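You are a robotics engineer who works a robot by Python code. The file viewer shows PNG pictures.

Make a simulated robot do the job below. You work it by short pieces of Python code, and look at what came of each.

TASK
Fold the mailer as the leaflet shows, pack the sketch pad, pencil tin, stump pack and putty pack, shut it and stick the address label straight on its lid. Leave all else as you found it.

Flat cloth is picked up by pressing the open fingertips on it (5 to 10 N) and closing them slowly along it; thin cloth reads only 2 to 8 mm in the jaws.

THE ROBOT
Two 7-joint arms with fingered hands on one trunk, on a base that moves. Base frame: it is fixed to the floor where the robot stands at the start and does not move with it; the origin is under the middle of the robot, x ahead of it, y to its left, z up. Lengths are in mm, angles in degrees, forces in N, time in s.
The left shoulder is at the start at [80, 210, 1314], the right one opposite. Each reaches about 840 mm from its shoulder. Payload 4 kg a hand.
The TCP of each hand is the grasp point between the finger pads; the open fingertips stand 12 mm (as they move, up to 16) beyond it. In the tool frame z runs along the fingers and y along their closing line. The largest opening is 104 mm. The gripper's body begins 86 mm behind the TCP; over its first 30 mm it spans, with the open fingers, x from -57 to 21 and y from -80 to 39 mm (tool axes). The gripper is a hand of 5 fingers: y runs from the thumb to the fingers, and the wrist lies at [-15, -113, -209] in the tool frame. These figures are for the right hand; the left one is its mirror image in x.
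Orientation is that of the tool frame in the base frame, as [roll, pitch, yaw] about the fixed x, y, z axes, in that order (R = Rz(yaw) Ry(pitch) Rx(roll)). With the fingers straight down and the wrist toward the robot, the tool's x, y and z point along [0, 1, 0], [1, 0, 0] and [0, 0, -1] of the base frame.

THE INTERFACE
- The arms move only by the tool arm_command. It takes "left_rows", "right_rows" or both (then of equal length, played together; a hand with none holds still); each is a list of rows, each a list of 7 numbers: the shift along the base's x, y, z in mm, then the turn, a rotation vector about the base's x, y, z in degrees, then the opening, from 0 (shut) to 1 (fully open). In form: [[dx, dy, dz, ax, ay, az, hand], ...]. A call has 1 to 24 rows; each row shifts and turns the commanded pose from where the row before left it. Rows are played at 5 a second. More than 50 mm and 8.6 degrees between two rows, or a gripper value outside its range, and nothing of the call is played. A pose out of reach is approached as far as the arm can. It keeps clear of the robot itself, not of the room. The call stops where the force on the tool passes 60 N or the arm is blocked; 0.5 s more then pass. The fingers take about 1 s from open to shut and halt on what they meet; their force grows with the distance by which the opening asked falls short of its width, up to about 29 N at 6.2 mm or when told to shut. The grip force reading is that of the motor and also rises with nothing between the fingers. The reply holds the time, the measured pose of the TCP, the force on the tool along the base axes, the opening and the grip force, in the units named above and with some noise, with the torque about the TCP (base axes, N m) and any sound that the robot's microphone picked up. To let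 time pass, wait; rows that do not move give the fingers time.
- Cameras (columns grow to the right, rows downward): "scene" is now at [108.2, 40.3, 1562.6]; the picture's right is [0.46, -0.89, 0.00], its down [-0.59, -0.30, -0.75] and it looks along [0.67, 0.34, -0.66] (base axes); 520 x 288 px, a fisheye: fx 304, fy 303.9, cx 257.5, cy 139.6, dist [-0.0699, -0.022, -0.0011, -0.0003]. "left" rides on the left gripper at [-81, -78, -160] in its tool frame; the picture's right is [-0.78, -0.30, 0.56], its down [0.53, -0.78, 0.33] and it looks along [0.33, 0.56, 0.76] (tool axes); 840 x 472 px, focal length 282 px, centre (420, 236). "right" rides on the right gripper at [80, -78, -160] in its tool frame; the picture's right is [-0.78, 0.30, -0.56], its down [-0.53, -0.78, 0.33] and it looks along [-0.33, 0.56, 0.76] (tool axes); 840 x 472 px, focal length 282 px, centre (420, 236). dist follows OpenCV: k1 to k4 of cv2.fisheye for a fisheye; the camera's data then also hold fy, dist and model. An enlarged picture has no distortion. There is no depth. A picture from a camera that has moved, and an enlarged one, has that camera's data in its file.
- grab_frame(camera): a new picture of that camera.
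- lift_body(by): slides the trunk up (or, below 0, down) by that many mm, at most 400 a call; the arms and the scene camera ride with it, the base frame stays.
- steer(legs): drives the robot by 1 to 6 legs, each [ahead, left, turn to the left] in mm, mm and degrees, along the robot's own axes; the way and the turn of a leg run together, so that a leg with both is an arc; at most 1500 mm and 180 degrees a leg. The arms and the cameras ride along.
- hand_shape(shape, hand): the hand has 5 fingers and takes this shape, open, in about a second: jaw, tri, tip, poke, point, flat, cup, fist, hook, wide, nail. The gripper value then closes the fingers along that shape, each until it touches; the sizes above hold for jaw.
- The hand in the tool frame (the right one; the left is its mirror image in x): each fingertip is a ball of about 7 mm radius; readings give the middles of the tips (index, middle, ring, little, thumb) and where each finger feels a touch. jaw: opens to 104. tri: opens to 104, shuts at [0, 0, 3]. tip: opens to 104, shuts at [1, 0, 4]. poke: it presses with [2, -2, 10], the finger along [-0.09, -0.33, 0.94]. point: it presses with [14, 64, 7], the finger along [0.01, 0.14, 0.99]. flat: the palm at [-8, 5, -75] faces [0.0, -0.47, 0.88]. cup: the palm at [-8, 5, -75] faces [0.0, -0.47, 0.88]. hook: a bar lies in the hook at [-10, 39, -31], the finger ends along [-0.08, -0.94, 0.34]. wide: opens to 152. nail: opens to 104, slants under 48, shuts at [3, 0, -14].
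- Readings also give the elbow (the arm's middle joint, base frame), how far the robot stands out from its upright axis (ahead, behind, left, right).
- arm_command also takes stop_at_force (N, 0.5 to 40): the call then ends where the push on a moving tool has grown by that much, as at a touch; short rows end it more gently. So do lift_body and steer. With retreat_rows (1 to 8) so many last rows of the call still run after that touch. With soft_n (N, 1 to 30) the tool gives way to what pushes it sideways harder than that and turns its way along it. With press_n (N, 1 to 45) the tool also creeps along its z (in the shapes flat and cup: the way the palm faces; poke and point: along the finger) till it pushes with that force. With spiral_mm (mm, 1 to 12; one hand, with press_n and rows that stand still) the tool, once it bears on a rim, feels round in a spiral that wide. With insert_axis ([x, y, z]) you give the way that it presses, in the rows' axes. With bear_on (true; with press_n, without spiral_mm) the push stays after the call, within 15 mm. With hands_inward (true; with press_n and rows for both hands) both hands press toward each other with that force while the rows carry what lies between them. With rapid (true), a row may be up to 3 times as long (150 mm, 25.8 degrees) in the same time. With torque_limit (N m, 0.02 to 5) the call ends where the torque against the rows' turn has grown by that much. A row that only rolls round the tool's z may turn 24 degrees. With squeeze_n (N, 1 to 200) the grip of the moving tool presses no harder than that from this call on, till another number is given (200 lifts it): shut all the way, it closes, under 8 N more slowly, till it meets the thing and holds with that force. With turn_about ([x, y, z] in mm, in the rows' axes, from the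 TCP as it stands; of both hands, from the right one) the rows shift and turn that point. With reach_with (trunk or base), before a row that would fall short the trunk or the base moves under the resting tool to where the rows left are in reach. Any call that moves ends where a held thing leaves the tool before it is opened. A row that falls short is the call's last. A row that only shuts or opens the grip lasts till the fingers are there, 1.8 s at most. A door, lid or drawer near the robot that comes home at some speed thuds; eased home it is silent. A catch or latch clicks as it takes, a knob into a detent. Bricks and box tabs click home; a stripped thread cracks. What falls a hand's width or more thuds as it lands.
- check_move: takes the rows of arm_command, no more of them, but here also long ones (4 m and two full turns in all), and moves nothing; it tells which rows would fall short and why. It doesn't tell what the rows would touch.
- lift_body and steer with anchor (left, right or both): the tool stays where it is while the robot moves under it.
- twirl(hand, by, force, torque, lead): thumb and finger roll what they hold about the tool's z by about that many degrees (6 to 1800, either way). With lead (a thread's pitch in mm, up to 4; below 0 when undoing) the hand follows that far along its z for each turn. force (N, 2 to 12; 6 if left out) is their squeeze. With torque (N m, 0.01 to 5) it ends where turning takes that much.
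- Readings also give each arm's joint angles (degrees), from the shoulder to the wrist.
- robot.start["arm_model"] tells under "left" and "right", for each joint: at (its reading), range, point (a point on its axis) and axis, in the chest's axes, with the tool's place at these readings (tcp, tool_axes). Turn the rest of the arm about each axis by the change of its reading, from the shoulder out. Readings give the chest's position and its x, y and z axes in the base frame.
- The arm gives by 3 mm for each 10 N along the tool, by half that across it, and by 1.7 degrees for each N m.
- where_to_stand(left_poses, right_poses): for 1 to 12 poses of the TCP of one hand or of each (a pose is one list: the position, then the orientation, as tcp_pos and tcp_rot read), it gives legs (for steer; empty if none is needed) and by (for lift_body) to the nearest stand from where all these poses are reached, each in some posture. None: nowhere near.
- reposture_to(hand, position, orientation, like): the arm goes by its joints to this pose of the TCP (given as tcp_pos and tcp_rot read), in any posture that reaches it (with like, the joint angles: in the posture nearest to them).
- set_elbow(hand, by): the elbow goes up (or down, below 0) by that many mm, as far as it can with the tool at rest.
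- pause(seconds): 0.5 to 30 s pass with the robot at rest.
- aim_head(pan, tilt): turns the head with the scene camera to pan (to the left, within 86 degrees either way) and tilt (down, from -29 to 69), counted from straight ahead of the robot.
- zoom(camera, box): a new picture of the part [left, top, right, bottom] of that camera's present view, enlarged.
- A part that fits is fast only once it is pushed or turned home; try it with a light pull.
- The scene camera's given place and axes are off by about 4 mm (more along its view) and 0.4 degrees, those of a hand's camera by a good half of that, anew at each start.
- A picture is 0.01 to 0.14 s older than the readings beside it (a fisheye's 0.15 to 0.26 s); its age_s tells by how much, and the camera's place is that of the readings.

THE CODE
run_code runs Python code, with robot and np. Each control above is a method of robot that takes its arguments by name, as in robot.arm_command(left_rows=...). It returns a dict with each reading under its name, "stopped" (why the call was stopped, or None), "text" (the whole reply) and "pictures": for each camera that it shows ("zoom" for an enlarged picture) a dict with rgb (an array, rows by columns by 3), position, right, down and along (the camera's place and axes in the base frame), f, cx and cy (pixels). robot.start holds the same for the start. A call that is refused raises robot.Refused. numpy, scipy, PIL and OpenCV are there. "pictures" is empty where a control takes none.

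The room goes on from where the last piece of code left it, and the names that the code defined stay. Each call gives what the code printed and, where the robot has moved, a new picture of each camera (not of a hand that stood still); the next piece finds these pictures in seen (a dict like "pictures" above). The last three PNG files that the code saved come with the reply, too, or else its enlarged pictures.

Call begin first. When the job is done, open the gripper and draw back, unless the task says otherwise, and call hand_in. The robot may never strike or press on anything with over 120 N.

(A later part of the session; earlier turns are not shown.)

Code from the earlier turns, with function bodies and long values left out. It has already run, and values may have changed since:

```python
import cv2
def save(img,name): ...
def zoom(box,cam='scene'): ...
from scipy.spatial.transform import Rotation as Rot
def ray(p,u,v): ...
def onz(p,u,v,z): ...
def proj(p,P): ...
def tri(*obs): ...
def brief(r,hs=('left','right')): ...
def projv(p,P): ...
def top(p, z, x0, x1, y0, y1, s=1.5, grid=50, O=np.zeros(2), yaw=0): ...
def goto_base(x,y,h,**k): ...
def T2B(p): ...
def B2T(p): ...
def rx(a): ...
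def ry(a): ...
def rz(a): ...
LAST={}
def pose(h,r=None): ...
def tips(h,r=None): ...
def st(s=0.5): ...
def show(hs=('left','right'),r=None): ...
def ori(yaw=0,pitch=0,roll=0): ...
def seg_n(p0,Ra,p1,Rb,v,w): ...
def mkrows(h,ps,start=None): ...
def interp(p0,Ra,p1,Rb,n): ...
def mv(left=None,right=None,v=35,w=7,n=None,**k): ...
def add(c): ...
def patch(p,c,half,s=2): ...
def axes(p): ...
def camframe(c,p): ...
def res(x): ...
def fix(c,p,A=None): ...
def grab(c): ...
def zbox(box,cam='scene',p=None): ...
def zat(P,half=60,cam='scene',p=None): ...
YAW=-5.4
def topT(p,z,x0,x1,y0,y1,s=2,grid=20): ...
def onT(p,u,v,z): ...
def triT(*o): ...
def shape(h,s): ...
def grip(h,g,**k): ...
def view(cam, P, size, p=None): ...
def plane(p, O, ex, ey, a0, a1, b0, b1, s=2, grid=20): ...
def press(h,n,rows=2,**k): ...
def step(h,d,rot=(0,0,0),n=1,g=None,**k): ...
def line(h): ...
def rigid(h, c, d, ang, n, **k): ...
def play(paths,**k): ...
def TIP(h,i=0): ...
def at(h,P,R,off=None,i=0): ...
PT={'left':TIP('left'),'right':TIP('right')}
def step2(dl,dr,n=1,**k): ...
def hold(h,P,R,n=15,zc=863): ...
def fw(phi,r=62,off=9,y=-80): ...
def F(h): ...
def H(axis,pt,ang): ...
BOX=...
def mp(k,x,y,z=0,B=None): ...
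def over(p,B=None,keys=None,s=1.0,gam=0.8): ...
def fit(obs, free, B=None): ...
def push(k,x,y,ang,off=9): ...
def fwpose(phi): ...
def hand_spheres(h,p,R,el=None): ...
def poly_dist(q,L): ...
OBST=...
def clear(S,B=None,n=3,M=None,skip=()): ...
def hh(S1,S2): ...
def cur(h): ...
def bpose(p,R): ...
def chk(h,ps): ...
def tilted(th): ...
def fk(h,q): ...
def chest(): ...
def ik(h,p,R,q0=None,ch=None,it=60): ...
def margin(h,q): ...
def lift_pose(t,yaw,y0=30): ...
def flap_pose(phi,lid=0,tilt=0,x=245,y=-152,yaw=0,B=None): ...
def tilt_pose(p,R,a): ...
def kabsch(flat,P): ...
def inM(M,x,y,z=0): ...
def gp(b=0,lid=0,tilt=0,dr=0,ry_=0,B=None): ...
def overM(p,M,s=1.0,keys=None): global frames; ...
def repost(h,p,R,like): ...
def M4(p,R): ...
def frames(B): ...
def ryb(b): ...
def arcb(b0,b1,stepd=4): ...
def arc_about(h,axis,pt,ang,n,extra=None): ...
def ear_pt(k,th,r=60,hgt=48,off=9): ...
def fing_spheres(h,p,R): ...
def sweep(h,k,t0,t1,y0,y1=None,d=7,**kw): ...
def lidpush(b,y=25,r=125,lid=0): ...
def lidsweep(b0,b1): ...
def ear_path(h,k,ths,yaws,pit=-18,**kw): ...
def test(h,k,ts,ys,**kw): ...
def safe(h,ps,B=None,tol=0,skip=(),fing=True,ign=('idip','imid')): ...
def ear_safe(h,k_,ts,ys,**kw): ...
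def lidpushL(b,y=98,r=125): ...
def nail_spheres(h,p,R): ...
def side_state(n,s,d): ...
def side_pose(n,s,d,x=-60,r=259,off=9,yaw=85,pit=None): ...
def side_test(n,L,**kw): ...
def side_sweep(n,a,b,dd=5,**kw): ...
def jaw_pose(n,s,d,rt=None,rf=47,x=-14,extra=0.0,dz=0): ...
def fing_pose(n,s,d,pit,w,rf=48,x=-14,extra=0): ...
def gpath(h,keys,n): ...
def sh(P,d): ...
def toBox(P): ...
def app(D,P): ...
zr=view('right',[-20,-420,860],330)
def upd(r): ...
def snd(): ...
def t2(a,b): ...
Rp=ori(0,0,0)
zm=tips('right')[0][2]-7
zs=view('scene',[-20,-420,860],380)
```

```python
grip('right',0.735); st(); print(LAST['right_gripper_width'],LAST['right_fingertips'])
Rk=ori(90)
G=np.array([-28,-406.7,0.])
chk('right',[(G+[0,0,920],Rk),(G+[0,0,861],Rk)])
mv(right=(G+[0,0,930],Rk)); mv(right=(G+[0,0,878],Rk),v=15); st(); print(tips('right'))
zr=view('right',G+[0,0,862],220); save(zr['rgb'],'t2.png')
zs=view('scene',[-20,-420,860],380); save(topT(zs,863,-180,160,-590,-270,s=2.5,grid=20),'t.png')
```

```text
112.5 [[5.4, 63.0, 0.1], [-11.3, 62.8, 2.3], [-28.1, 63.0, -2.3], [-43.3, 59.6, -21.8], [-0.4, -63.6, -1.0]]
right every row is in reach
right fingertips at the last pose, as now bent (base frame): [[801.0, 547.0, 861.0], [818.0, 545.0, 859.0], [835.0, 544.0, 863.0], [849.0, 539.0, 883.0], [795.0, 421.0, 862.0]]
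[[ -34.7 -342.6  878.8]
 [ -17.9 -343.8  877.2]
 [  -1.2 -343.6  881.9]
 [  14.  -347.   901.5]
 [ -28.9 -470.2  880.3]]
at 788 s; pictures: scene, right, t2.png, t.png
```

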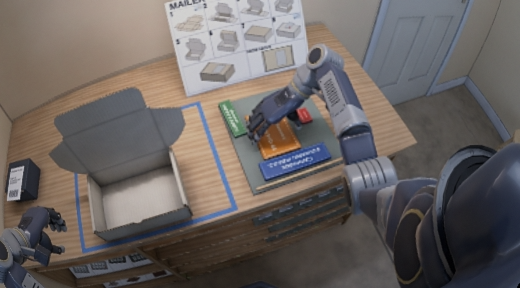

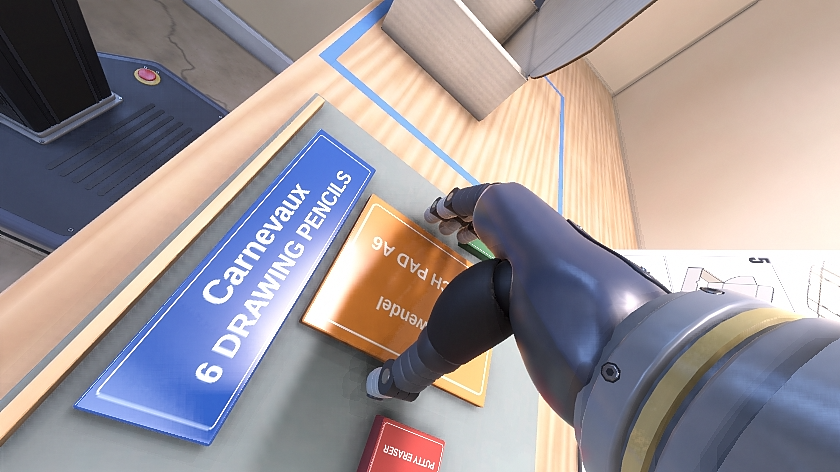

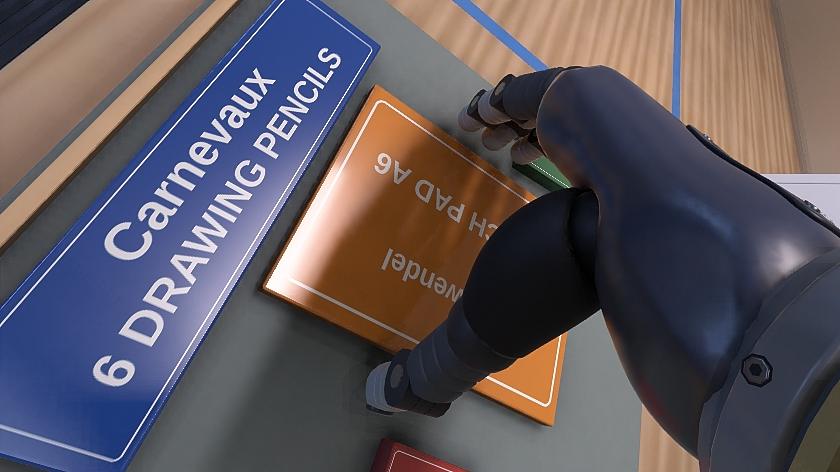

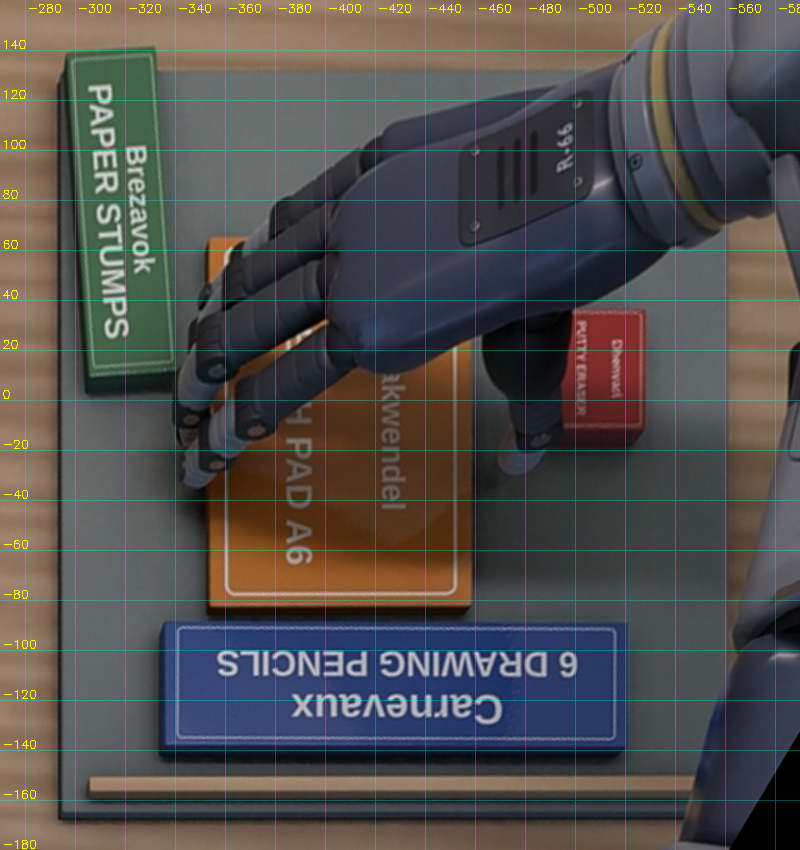

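```python
Rk=ori(90,-1.2,0)
mv(right=(G+[0,0,868],Rk),v=6)
step('right',[0,0,-12],n=6,stop_at_force=2); line('right'); print(tips('right')[:,2])
grip('right',0.6,squeeze_n=12); st(); line('right'); print(LAST['right_gripper_force'],tips('right')[:,2])
pk=pose('right')
step('right',[0,0,25],n=5); st(); line('right')
zr=view('right',G+[0,0,880],220); save(zr['rgb'],'t2.png')
```

```text
r [ -26.9 -408.1  866.3] F [1.  0.5 1.2] w 112.5 touch [[-33.4, -350.9, 866.0], None, None, None, [-26.6, -471.4, 857.6]] stopped in row 3 (right hand): the force on the tool changed by as much as was asked; the commanded pose now lies on the row's line, as far along as the tool got 
[867.9 865.6 870.2 889.6 865.7]
r [ -25.5 -407.8  868.9] F [-1.1 -0.5  4.8] w 97.7 touch [[-31.8, -356.3, 866.1], [-16.4, -353.3, 865.7], [1.5, -354.4, 866.9], None, [-25.7, -461.0, 867.1]]  
12.0 [867.1 866.9 870.6 888.  865.1]
r [ -26.9 -407.8  884.7] F [-0.8  0.3  0.2] w 93.5 touch None
at 793 s; pictures: scene, right, t2.png
```

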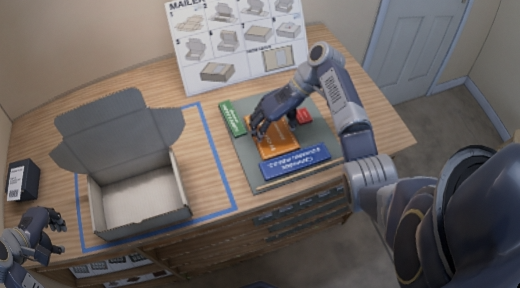

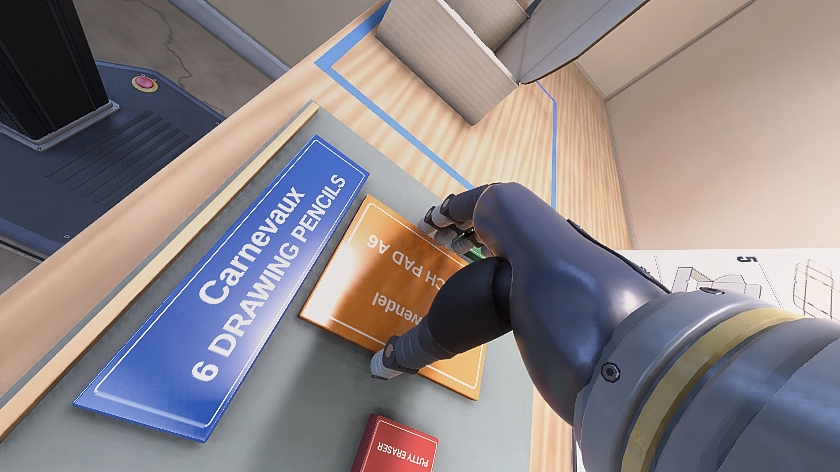

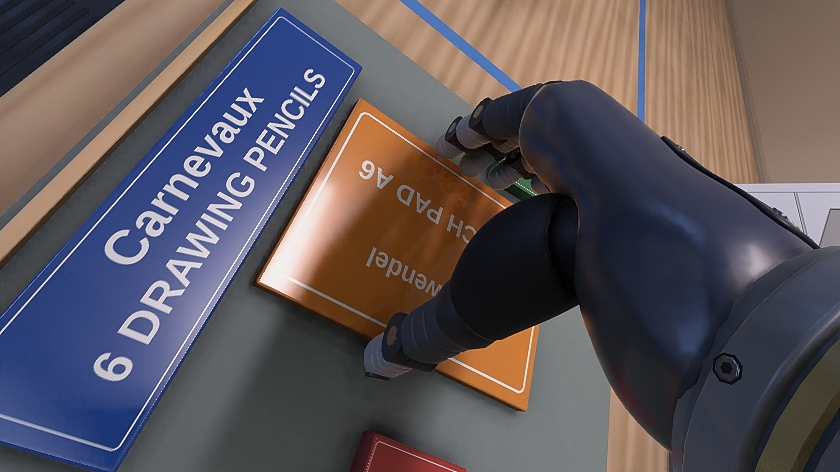

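```python
grip('right',0.75); st(); print(LAST['right_gripper_width'],LAST['right_fingertips'])
zr=view('right',G+[0,0,866],220)
print([onT(zr,*uv,866) for uv in [(360,98),(256,281),(528,405)]])
save(zr['rgb'],'t2.png')
zs=view('scene',[-20,-420,860],380); save(topT(zs,866,-180,160,-590,-270,s=2.5,grid=20),'t.png')
```

```text
112.8 [[6.2, 64.3, -0.4], [-11.2, 64.3, 1.1], [-27.7, 64.6, -2.3], [-42.8, 60.3, -22.0], [0.3, -65.1, -1.1]]
[array([ -82.3, -361.4,  866. ]), array([ -81.5, -454.2,  866. ]), array([  52.4, -451.6,  866. ])]
at 795 s; pictures: scene, right, t2.png, t.png
```

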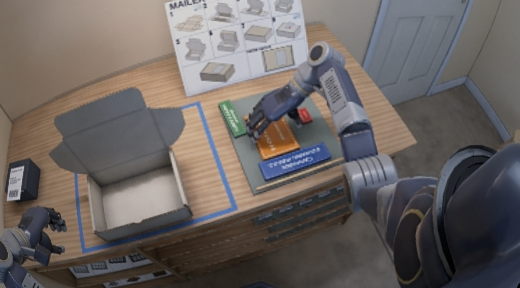

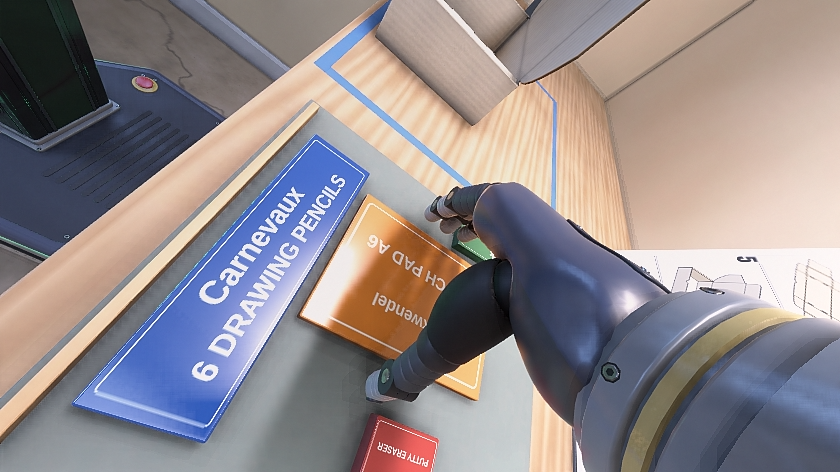

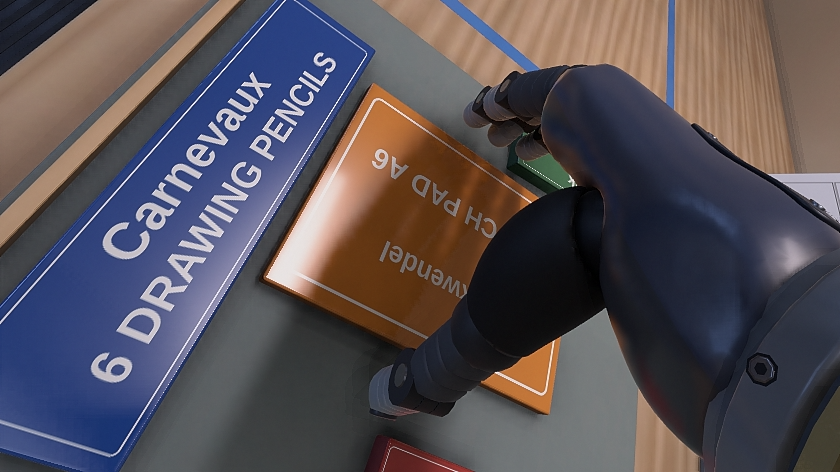

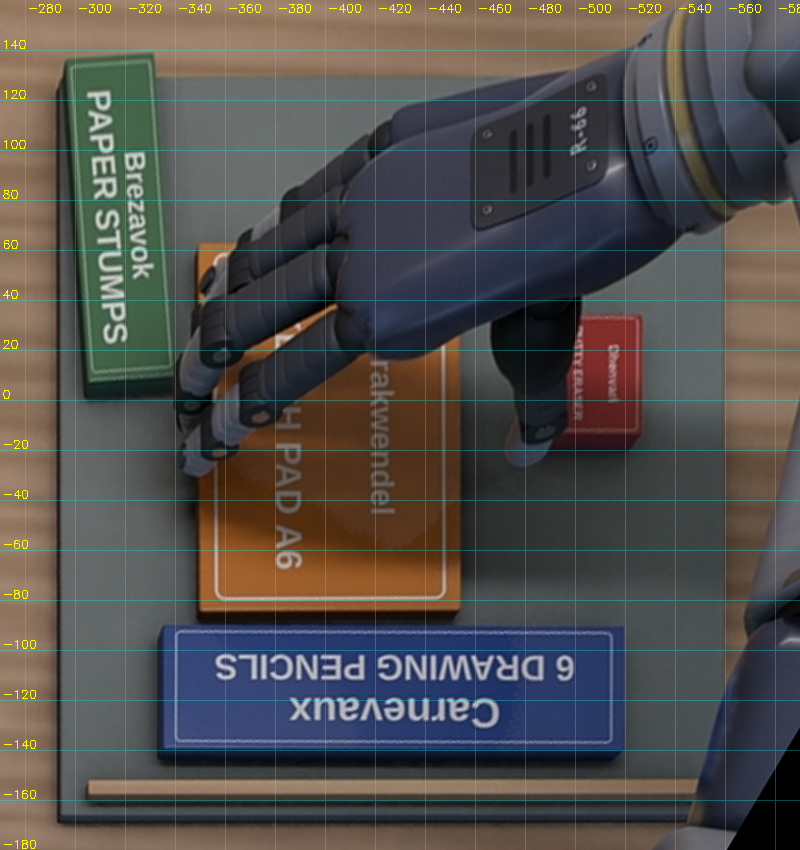

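```python
print([onT(zr,*uv,866) for uv in [(374,85),(263,277),(550,401)]])
G=np.array([-30,-402.5,0.]); Rk=ori(90,0.3,0)@Rot.from_euler('y',0).as_matrix()
Rk=ry(-3)@ori(90,0,0)
print((np.array(LAST['right_fingertips'])@Rk.T)[:,2])
mv(right=(G+[0,0,872],Rk),v=6)
step('right',[0,0,-12],n=6,stop_at_force=2); line('right'); print(tips('right')[:,2])
press('right',8); line('right'); print(tips('right')[:,2])
```

```text
[array([ -79.6, -350.1,  866. ]), array([ -80.1, -452. ,  866. ]), array([  65.3, -445.7,  866. ])]
[ 0.1 -0.5  3.7 24.2  1.1]
r [ -30.6 -401.9  865.4] F [ 0.7 -0.4  0. ] w 112.9 touch None stopped in row 4 (right hand): the force on the tool changed by as much as was asked; the commanded pose now lies on the row's line, as far along as the tool got 
[865.8 865.4 869.3 889.7 866.1]
r [ -30.7 -402.5  864.5] F [-0.4 -1.1  7.1] w 113.6 touch [None, [-24.1, -333.7, 857.9], None, None, [-31.0, -467.5, 857.6]]  
[865.6 865.3 869.3 889.7 864.6]
at 798 s; pictures: scene, right
```

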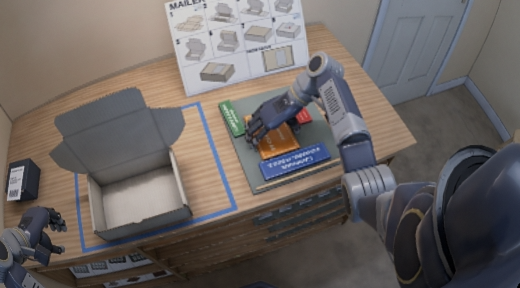

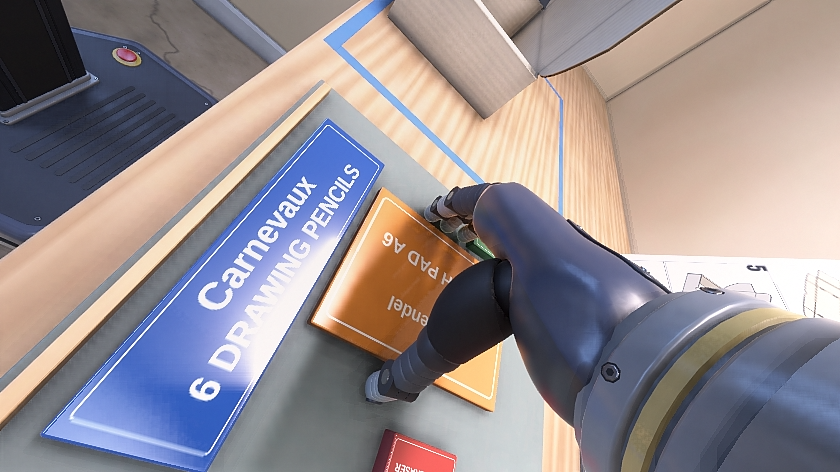

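```python
grip('right',0.62,squeeze_n=8); st(); line('right'); print(LAST['right_gripper_force'],tips('right'))
for i in range(5):
    step('right',[0,0,2.5]); st(); line('right')
zr=view('right',G+[0,0,866],220); save(zr['rgb'],'t2.png')
```

```text
r [ -29.4 -400.5  865. ] F [-0.4  1.8  9.4] w 106.2 touch [[-35.5, -347.2, 861.4], [-23.3, -334.3, 857.3], None, None, [-29.1, -460.7, 858.4]]  
5.0 [[ -34.9 -343.   862.5]
 [ -18.7 -337.3  865. ]
 [  -1.7 -343.6  867.6]
 [  11.1 -347.7  885.2]
 [ -29.6 -462.5  862.3]]
r [ -29.9 -401.8  866.7] F [0.6 0.2 5.5] w 105.4 touch [[-36.4, -349.9, 864.5], [-23.4, -338.2, 857.3], [-1.9, -349.5, 864.7], None, [-30.6, -456.8, 865.1]]  
r [ -29.9 -402.   868.1] F [-0.9  0.8  2.7] w 96.9 touch [[-35.3, -350.0, 867.6], [-22.4, -339.1, 858.6], [-1.5, -350.2, 867.2], None, [-30.1, -454.5, 866.5]]  
r [ -30.2 -402.3  869. ] F [-0.1  0.1 -0.2] w 95.5 touch [[-36.0, -350.8, 867.0], [-22.1, -343.7, 860.1], [-1.9, -349.8, 866.6], None, [-30.0, -455.2, 868.1]]  
r [ -31.  -402.2  871.2] F [-0.1  1.5  2. ] w 100.3 touch [[-36.5, -351.3, 865.0], None, None, None, [-30.2, -456.0, 865.5]]  
r [ -29.7 -402.3  875.6] F [0.2 0.7 7.5] w 98.3 touch [[-34.7, -352.0, 865.4], None, None, None, [-28.8, -453.9, 864.7]]
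at 804 s; pictures: scene, right, t2.png
```

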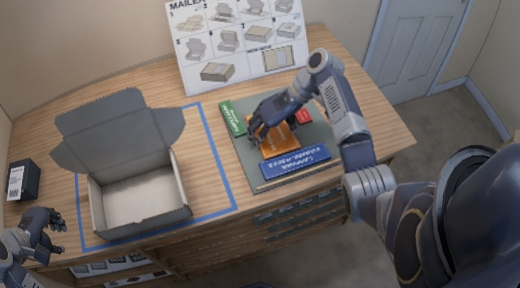

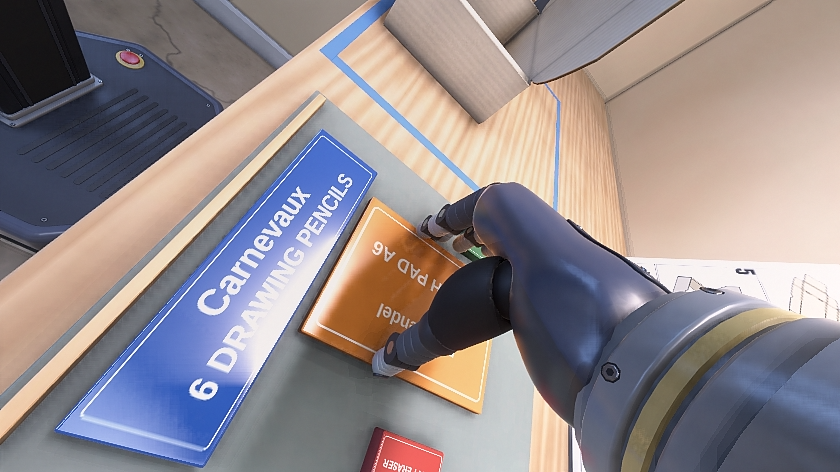

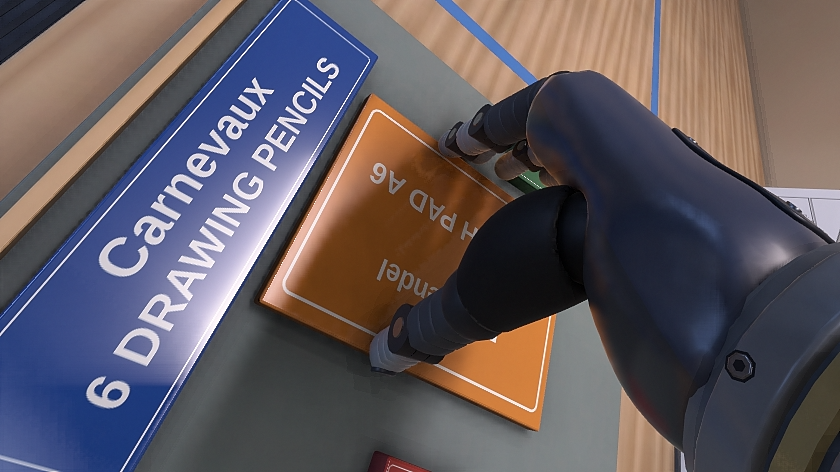

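```python
grip('right',0.76,squeeze_n=200); step('right',[0,0,50],n=2); mv(right=([-60,-450,980],ori(70)))
shape('right','jaw'); grip('right',0.48)
mv(left=([-215,170,1060],None))
upd(robot.lift_body(by=-45)); upd(goto_base(*T2B([-510,-170,0])[:2],YAW)); st(); show(); print(clear(cur('left')),chest())
zs=view('scene',[20,-400,860],380); zr=view('right',[60,-340,866],260)
save(topT(zs,868,-180,160,-590,-270,s=2.5,grid=20),'t.png'); save(topT(zr,869.5,-20,160,-400,-270,s=4,grid=10),'t2.png')
```

```text
t=815.5 stop=None {}
  left p [-188.   170.9 1012.7] ypr [-9.3  0.1 -0.2] F [ 0.3  0.4 -1. ] w 31.8 gf 0.1 el [-444.3  119.2  974.8]
  right p [ -26.9 -450.2  935. ] ypr [70.7  0.1 -0.2] F [ 0.  -0.1  0.9] w 49.5 gf 0.0 el [-303.3 -471.  1009.6]
[(151, 'mcp', 'dl'), (160, 'mcp', 'lid'), (161, 'mcp', 'tuck')] (array([-509.8, -169.9, 1263.8]), 0.20000000000000018)
at 816 s; pictures: scene, right, left, t.png, t2.png
```

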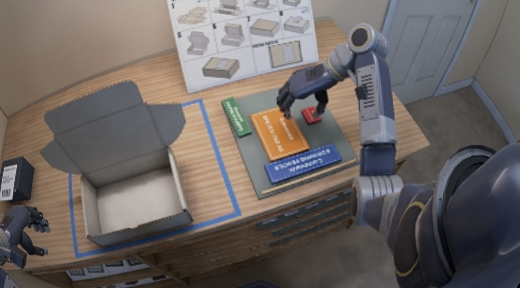

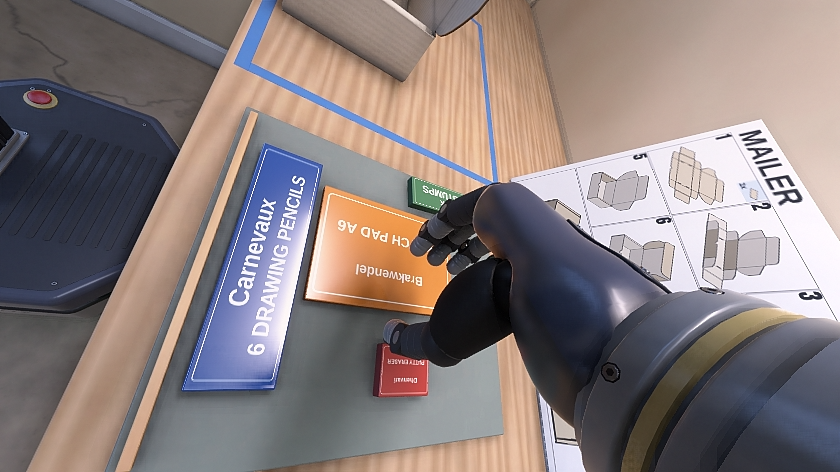

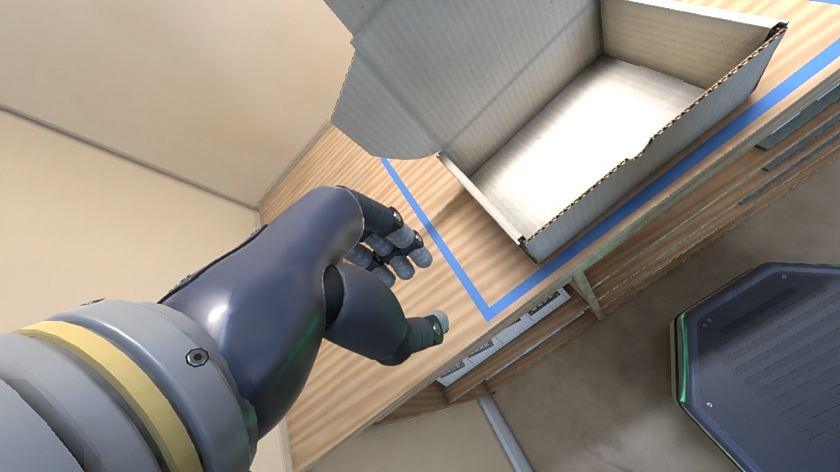

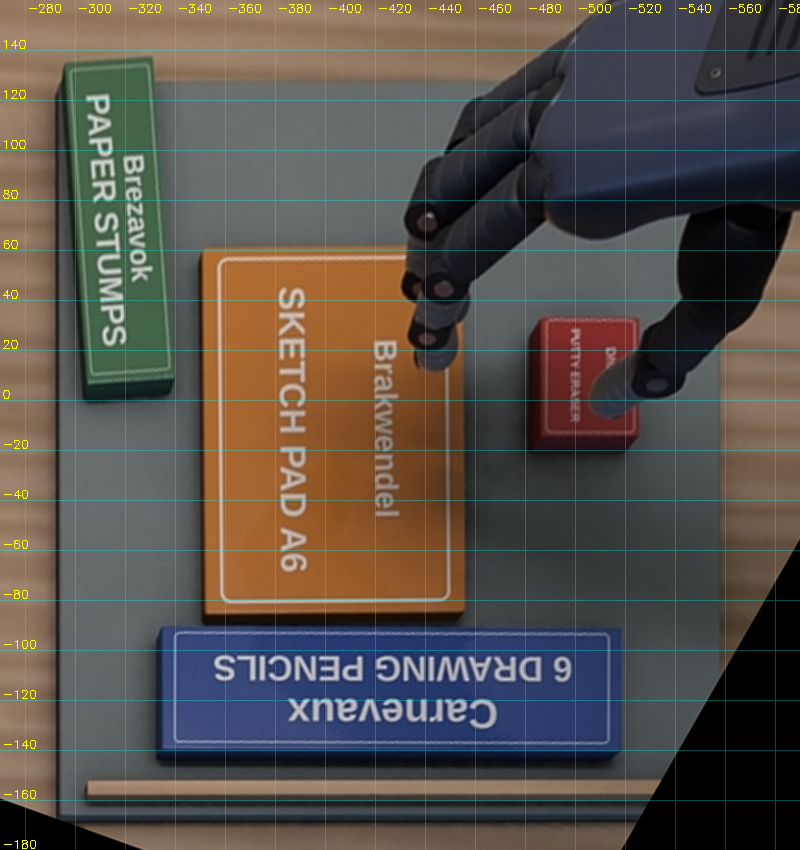

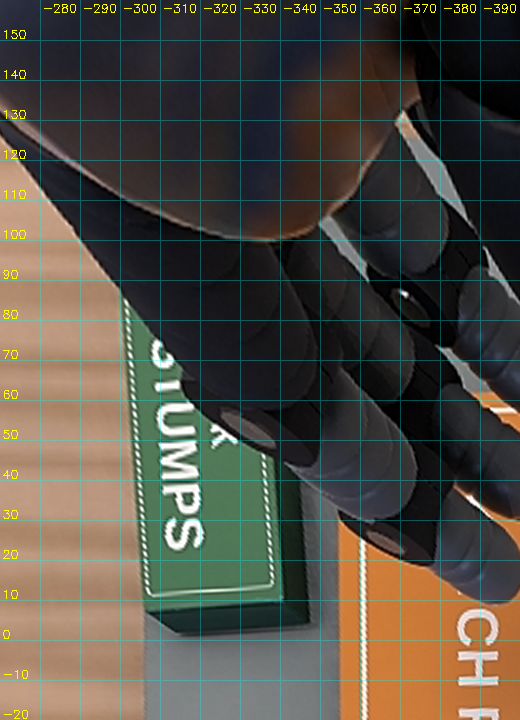

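```python
def pick(G,R,zc,g,sq=10,h='right',lift=45):
    G=np.array([G[0],G[1],0.]); grip(h,g)
    mv(**{h:(G+[0,0,zc+55],R)}); mv(**{h:(G+[0,0,zc+8],R)},v=15)
    mv(**{h:(G+[0,0,zc],R)},v=2,stop_at_force=2); line(h)
    grip(h,0,squeeze_n=sq); st(); line(h); pk=pose(h)
    step(h,[0,0,lift],n=6); st(); line(h); return pk
def place(P,R,z,g,h='right',up=55,f=2.5):
    P=np.array([P[0],P[1],0.])
    mv(**{h:(P+[0,0,z+10],R)},v=15); step(h,[0,0,-18],n=9,stop_at_force=f); line(h)
    grip(h,g); line(h); step(h,[0,0,up],n=4)
chk('right',[([80,-316.5,870],ori(94)),([105,-478,870],ori(0))])
pk=pick([80,-316.5],ori(94),869,0.47)
```

```text
right every row is in reach
right fingertips at the last pose, as now bent (base frame): [[961.0, 402.0, 866.0], [962.0, 385.0, 866.0], [960.0, 368.0, 870.0], [960.0, 354.0, 882.0], [897.0, 402.0, 868.0]]
r [  80.9 -317.5  869.6] F [0.5 0.7 0.1] w 49.3 touch None  
r [  80.8 -317.3  869.3] F [ 0.2 -0.1  0.3] w 30.7 touch [[73.7, -300.2, 864.5], [90.4, -300.5, 864.8], [106.5, -300.8, 868.2], None, [80.9, -336.6, 866.2]]  
r [  81.6 -316.4  916.3] F [-0.2  0.1  0.2] w 30.7 touch [[74.6, -299.5, 911.5], [90.7, -300.1, 912.5], [107.4, -299.8, 915.3], None, [81.7, -335.2, 913.0]]
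at 824 s; pictures: scene, right
```

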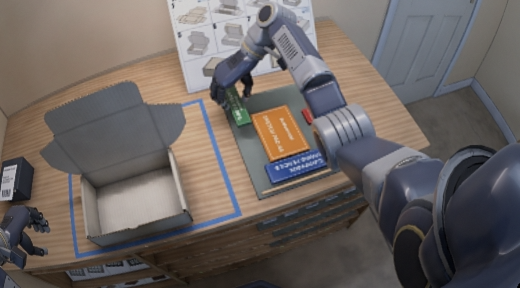

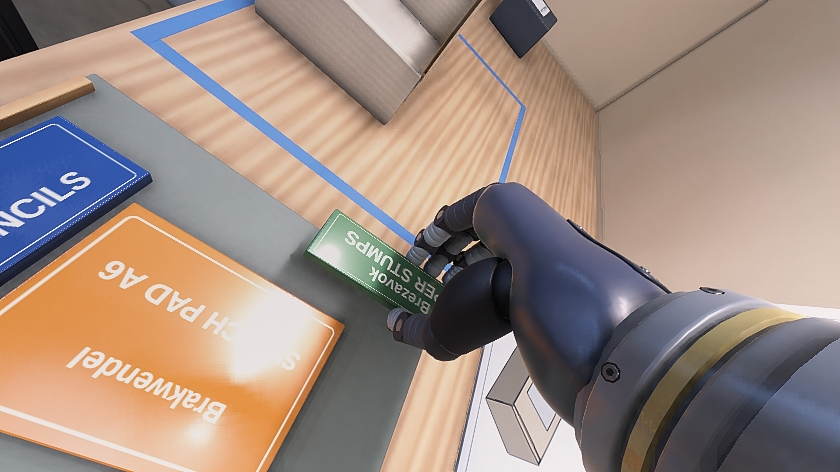

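```python
mv(right=([103,-480,915],ori(0)),v=25,w=6)
place([103,-480],ori(0),869.5,0.45)
mv(right=([-20,-420,960],ori(60)))
shape('right','wide'); grip('right',0.76); 
mv(right=([-25,-402.5,930],ori(90))); st()
zs=view('scene',[20,-400,860],380); zr=view('right',[-20,-400,866],260)
save(topT(zs,866,-180,160,-590,-270,s=2.5,grid=20),'t.png'); save(topT(zr,865,-110,90,-480,-280,s=4,grid=10),'t2.png')
```

```text
r [ 103.5 -480.9  870.1] F [0.4 0.2 0.6] w 30.0 touch [[120.6, -474.2, 865.6], [119.7, -491.7, 866.5], [118.3, -508.0, 869.6], None, [84.1, -480.5, 867.6]] stopped in row 7 (right hand): the force on the tool changed by as much as was asked; the commanded pose now lies on the row's line, as far along as the tool got 
r [ 103.5 -480.9  870. ] F [ 0.  -0.4 -0.2] w 46.1 touch None
at 840 s; pictures: scene, right, t.png, t2.png
```

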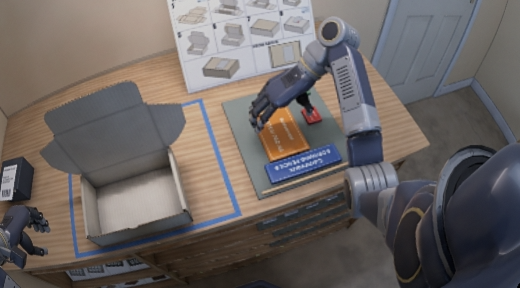

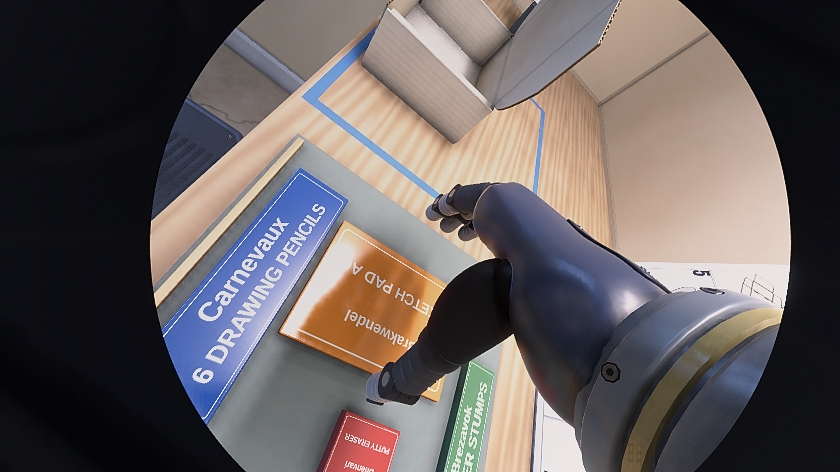

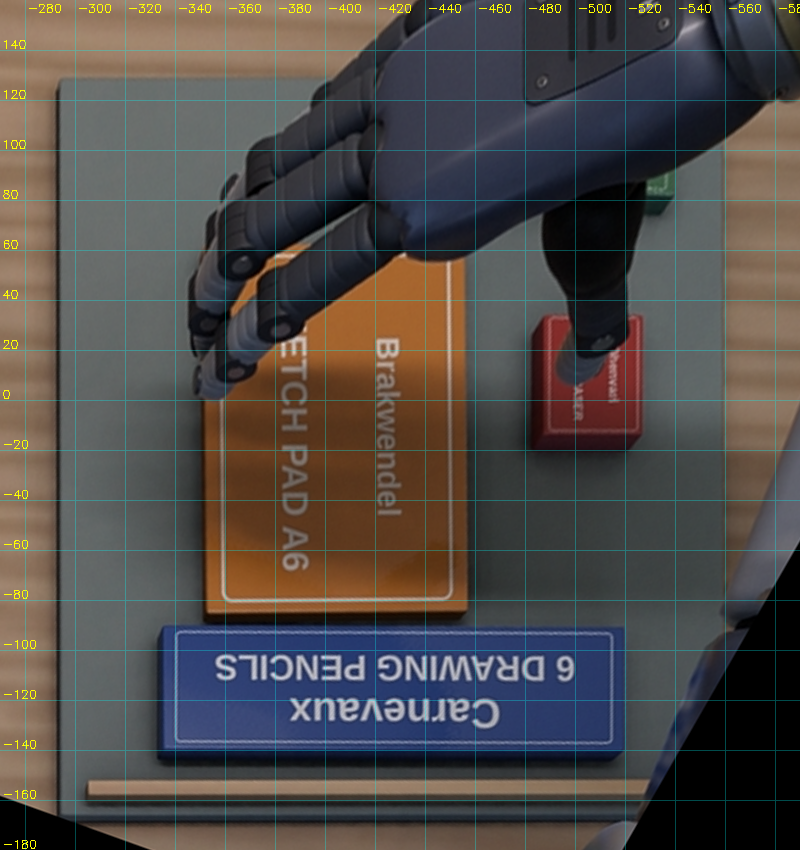

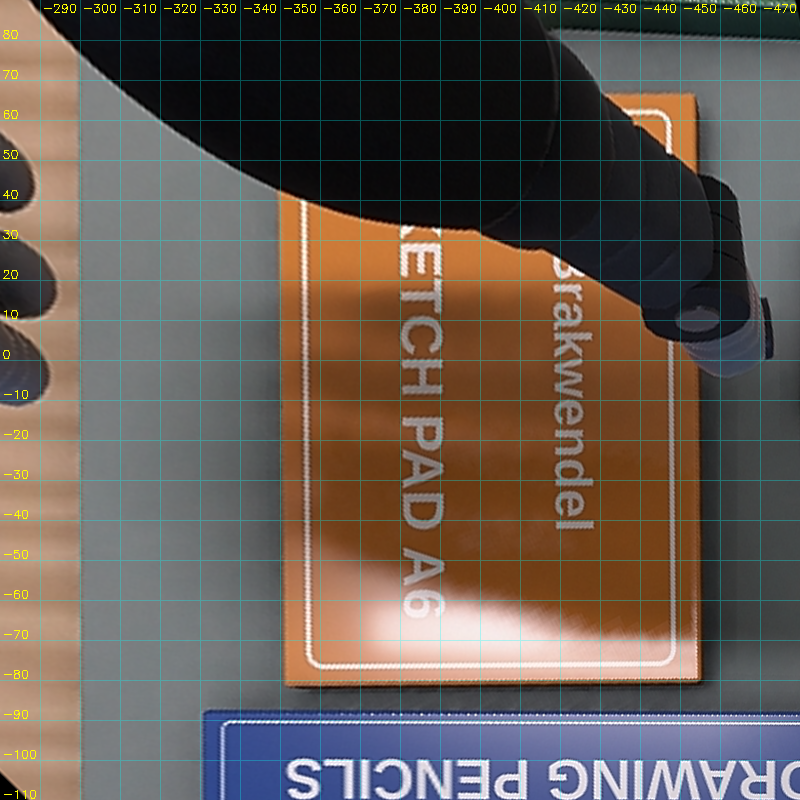

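```python
Rk=ry(-3)@ori(90,0,0); G=np.array([-30,-402.5,0.])
mv(right=(G+[0,0,872],Rk),v=15)
mv(right=(G+[0,0,866.0],Rk),v=2); line('right')
grip('right',0.66,squeeze_n=4); st(); line('right'); print(tips('right')[:,2])
rigid('right',[-7,-402.5],[22,67.5],0,8); line('right')
rigid('right',[15,-335],[0,0],-90,18); line('right')
rigid('right',[15,-335],[0,34],0,6); st(); line('right')
zr=view('right',[15,-300,866],260); save(topT(zr,865,-70,100,-400,-200,s=4,grid=10),'t2.png')
```

```text
r [ -30.5 -403.   867.9] F [ 0.2 -0.9 -1.1] w 115.3 touch None  
r [ -31.2 -402.3  867.7] F [0.9 1.  3.6] w 98.9 touch [[-37.9, -351.0, 865.4], [-24.0, -337.6, 856.6], [-4.3, -349.8, 865.7], None, [-31.4, -455.6, 865.3]]  
[864.6 865.4 868.7 886.5 865.6]
r [  -8.5 -337.9  868.8] F [-1.2 -0.7  3.1] w 102.6 touch [[-14.7, -287.2, 867.3], None, [17.5, -288.6, 867.4], None, [-8.7, -392.3, 866.9]]  
r [  12.7 -308.4  870.2] F [-0.2  0.3  0.8] w 102.7 touch [[63.9, -302.2, 866.7], [65.5, -320.6, 866.4], [65.8, -334.3, 866.3], None, [-42.5, -307.9, 866.6]]  
r [  12.2 -276.3  867.4] F [-0.4 -0.8  3.1] w 101.6 touch [[63.3, -269.5, 862.1], [63.8, -287.2, 863.6], [62.7, -302.5, 865.7], None, [-42.7, -276.6, 863.2]]
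at 852 s; pictures: scene, right, t2.png
```

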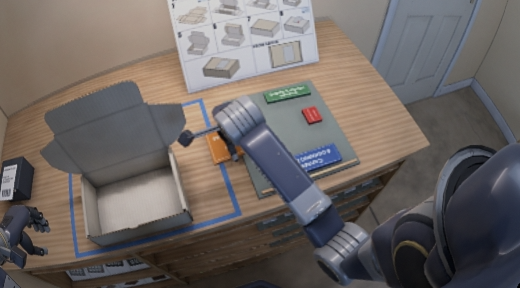

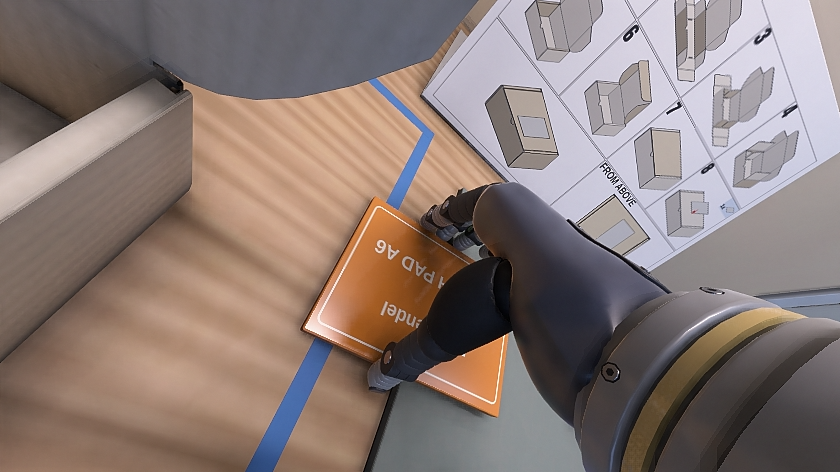

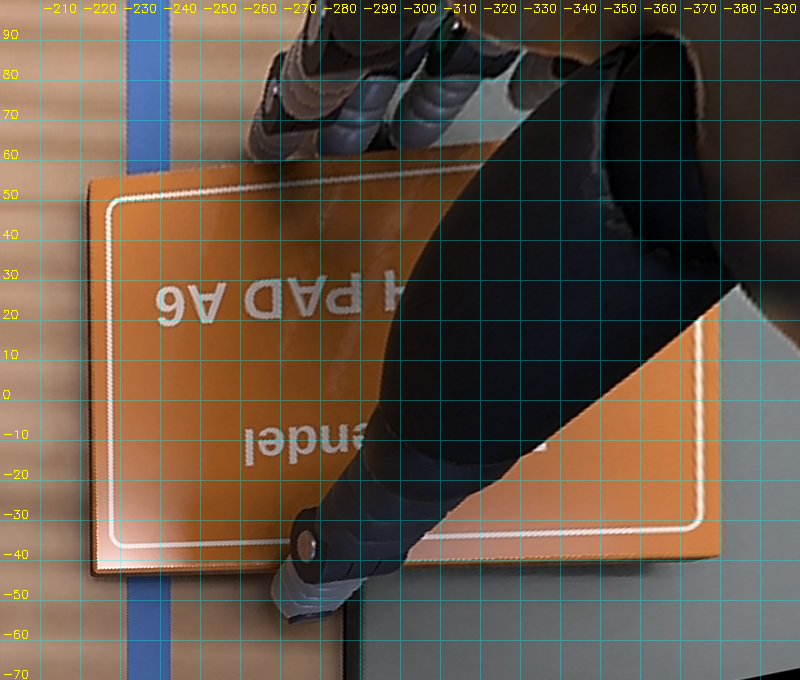

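```python
step('right',[0,22,-2],n=5); line('right')
grip('right',0.76,squeeze_n=200); st(); line('right'); print(tips('right'))
zr=view('right',[15,-280,862],260); save(zr['rgb'],'t2.png')
```

```text
r [  11.6 -253.5  866.2] F [ 0.4 -1.1  0.5] w 104.4 touch [[62.6, -247.8, 862.2], [63.7, -265.0, 862.5], [64.3, -281.3, 864.5], None, [-42.5, -253.5, 862.7]]  
r [  11.7 -253.4  865.8] F [0.2 1.  0.2] w 112.5 touch None  
[[  71.2 -247.3  863.6]
 [  76.2 -265.   865.1]
 [  78.  -281.4  870.8]
 [  75.3 -295.   890.2]
 [ -53.  -254.3  866.7]]
at 855 s; pictures: scene, right, t2.png
```

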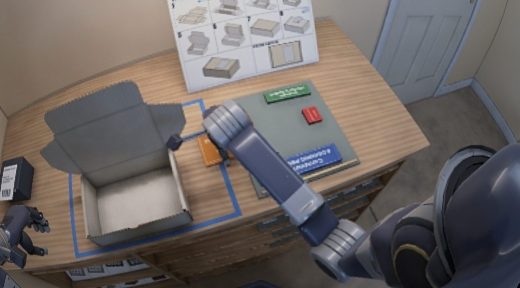

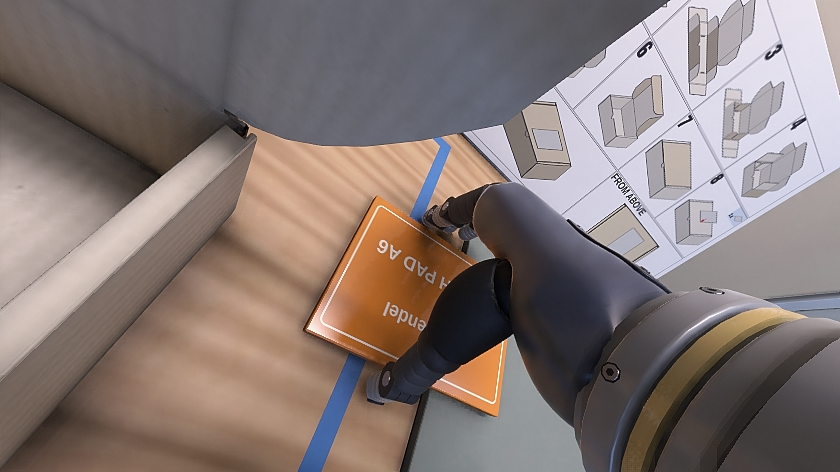

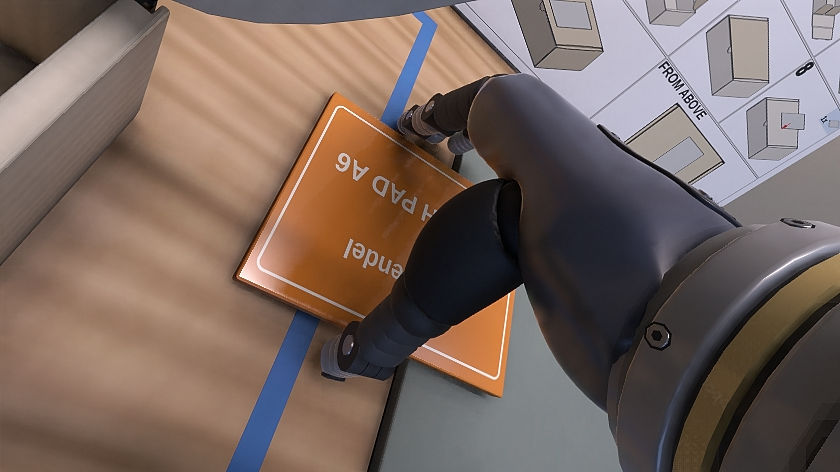

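```python
import inspect
st()
print(BOX)
print(tips('right'))
```

```text
{'x': -85, 'y': -17.5, 'yaw': 0, 'z': 851, 'f': 87.5, 'b': 89.5, 'lid': 0, 'tuck': 0, 'efl': 90, 'efr': 90.28832899138042, 'ebl': 93.5, 'ebr': 93, 'sl': 90, 'sr': 90, 'pl': 90.0, 'pr': 90.0, 'il': 90.0, 'ir': 90.0, 'dl': 0, 'dr': 0, 'pit': 0, 'rol': 0}
[[  71.2 -247.3  863.6]
 [  76.2 -265.   865.1]
 [  78.  -281.4  870.8]
 [  75.3 -295.   890.2]
 [ -53.  -254.3  866.7]]
at 856 s; pictures: scene
```

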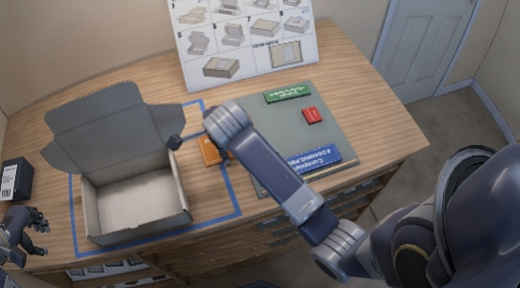

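```python
show()
p=grab('right'); save(p['rgb'],'a.png')
z=view('right',[10,-270,860],220,p); save(z['rgb'],'b.png')
z2=view('scene',[10,-270,860],260); save(z2['rgb'],'c.png')
```

```text
t=855.9 stop=None {}
  left p [-188.1  170.4 1012.7] ypr [-9.4  0.1 -0.2] F [-0.3 -0.1  0.3] w 31.8 gf 0.0 el [-448.9  120.4  974.6]
  right p [  11.7 -253.4  865.8] ypr [ 0.3  0.1 -3.1] F [ 0.3  0.1 -0.3] w 112.5 gf 0.0 el [-354.8 -379.8  975. ]
at 856 s; pictures: a.png, b.png, c.png
```

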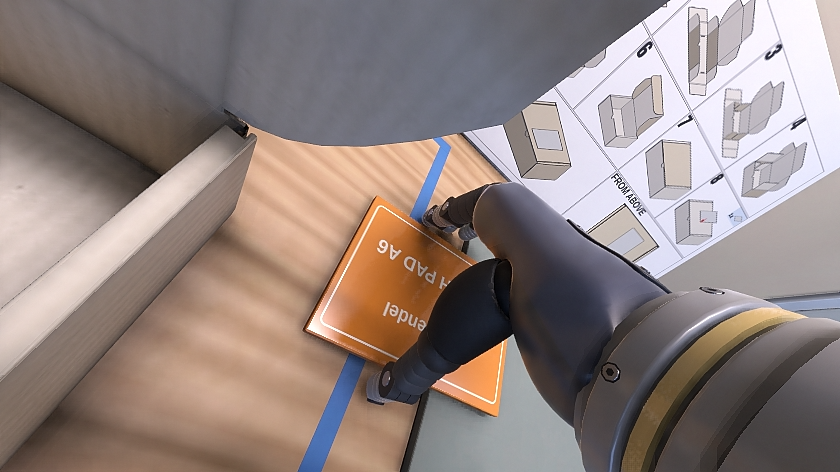

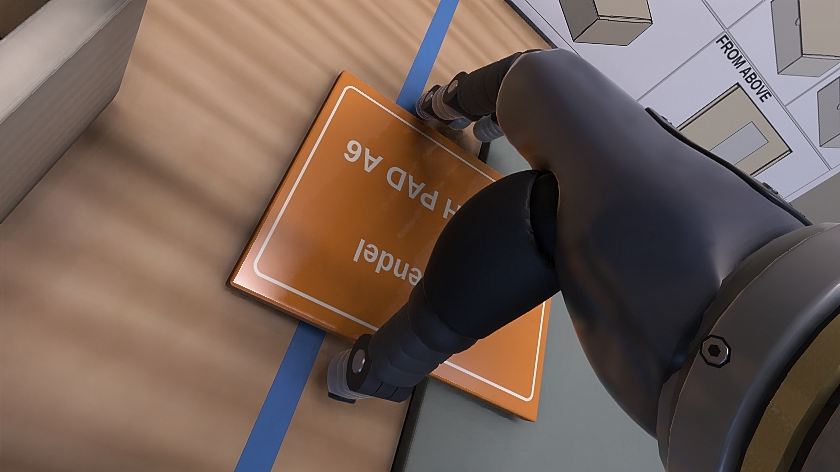

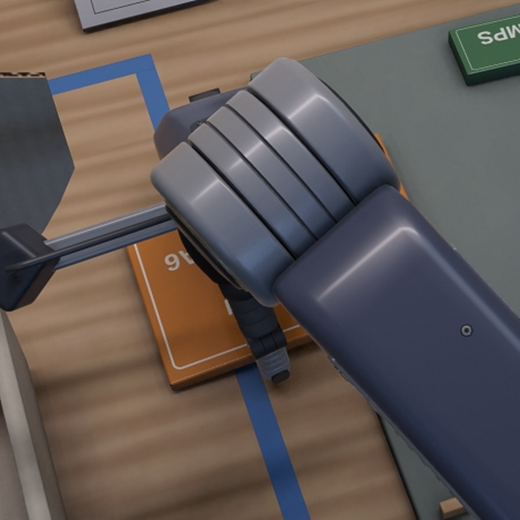

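```python
mv(right=([10.8,-259,859.6],ori(0,-1.1,-3.5)),v=2,stop_at_force=2); line('right'); print(tips('right'))
grip('right',0.6,squeeze_n=10); st(); line('right'); print(tips('right')); show(('right',))
z=view('right',[10,-270,860],220); save(z['rgb'],'b.png')
```

```text
r [  12.  -258.5  859.3] F [-0.5  0.6  0.3] w 117.2 touch None  
[[  77.3 -252.2  862. ]
 [  76.4 -270.5  860.2]
 [  77.9 -286.9  866.1]
 [  74.7 -300.4  885.5]
 [ -52.7 -258.9  858.8]]
r [  12.2 -258.7  859.5] F [ 0.1 -0.5  0.4] w 110.6 touch [[65.1, -251.5, 861.7], [64.7, -270.0, 858.7], [66.1, -286.7, 863.5], None, [-40.4, -258.1, 859.7]]  
[[  71.3 -253.1  858.4]
 [  71.2 -270.4  858.4]
 [  70.8 -286.5  862.9]
 [  66.9 -300.4  881.6]
 [ -44.3 -259.1  856.9]]
t=859.1 stop=None {'right_touch': [[7.2, 52.9, -1.6], [-11.0, 52.5, 2.6], [-28.0, 54.0, -1.1], None, [0.4, -52.6, -1.3]]}
  right p [  12.2 -258.7  859.5] ypr [-0.1 -1.2 -3.7] F [ 0.1 -0.5  0.4] w 110.6 gf 10.2 el [-366.4 -379.5  971.9]
at 859 s; pictures: scene, right, b.png
```

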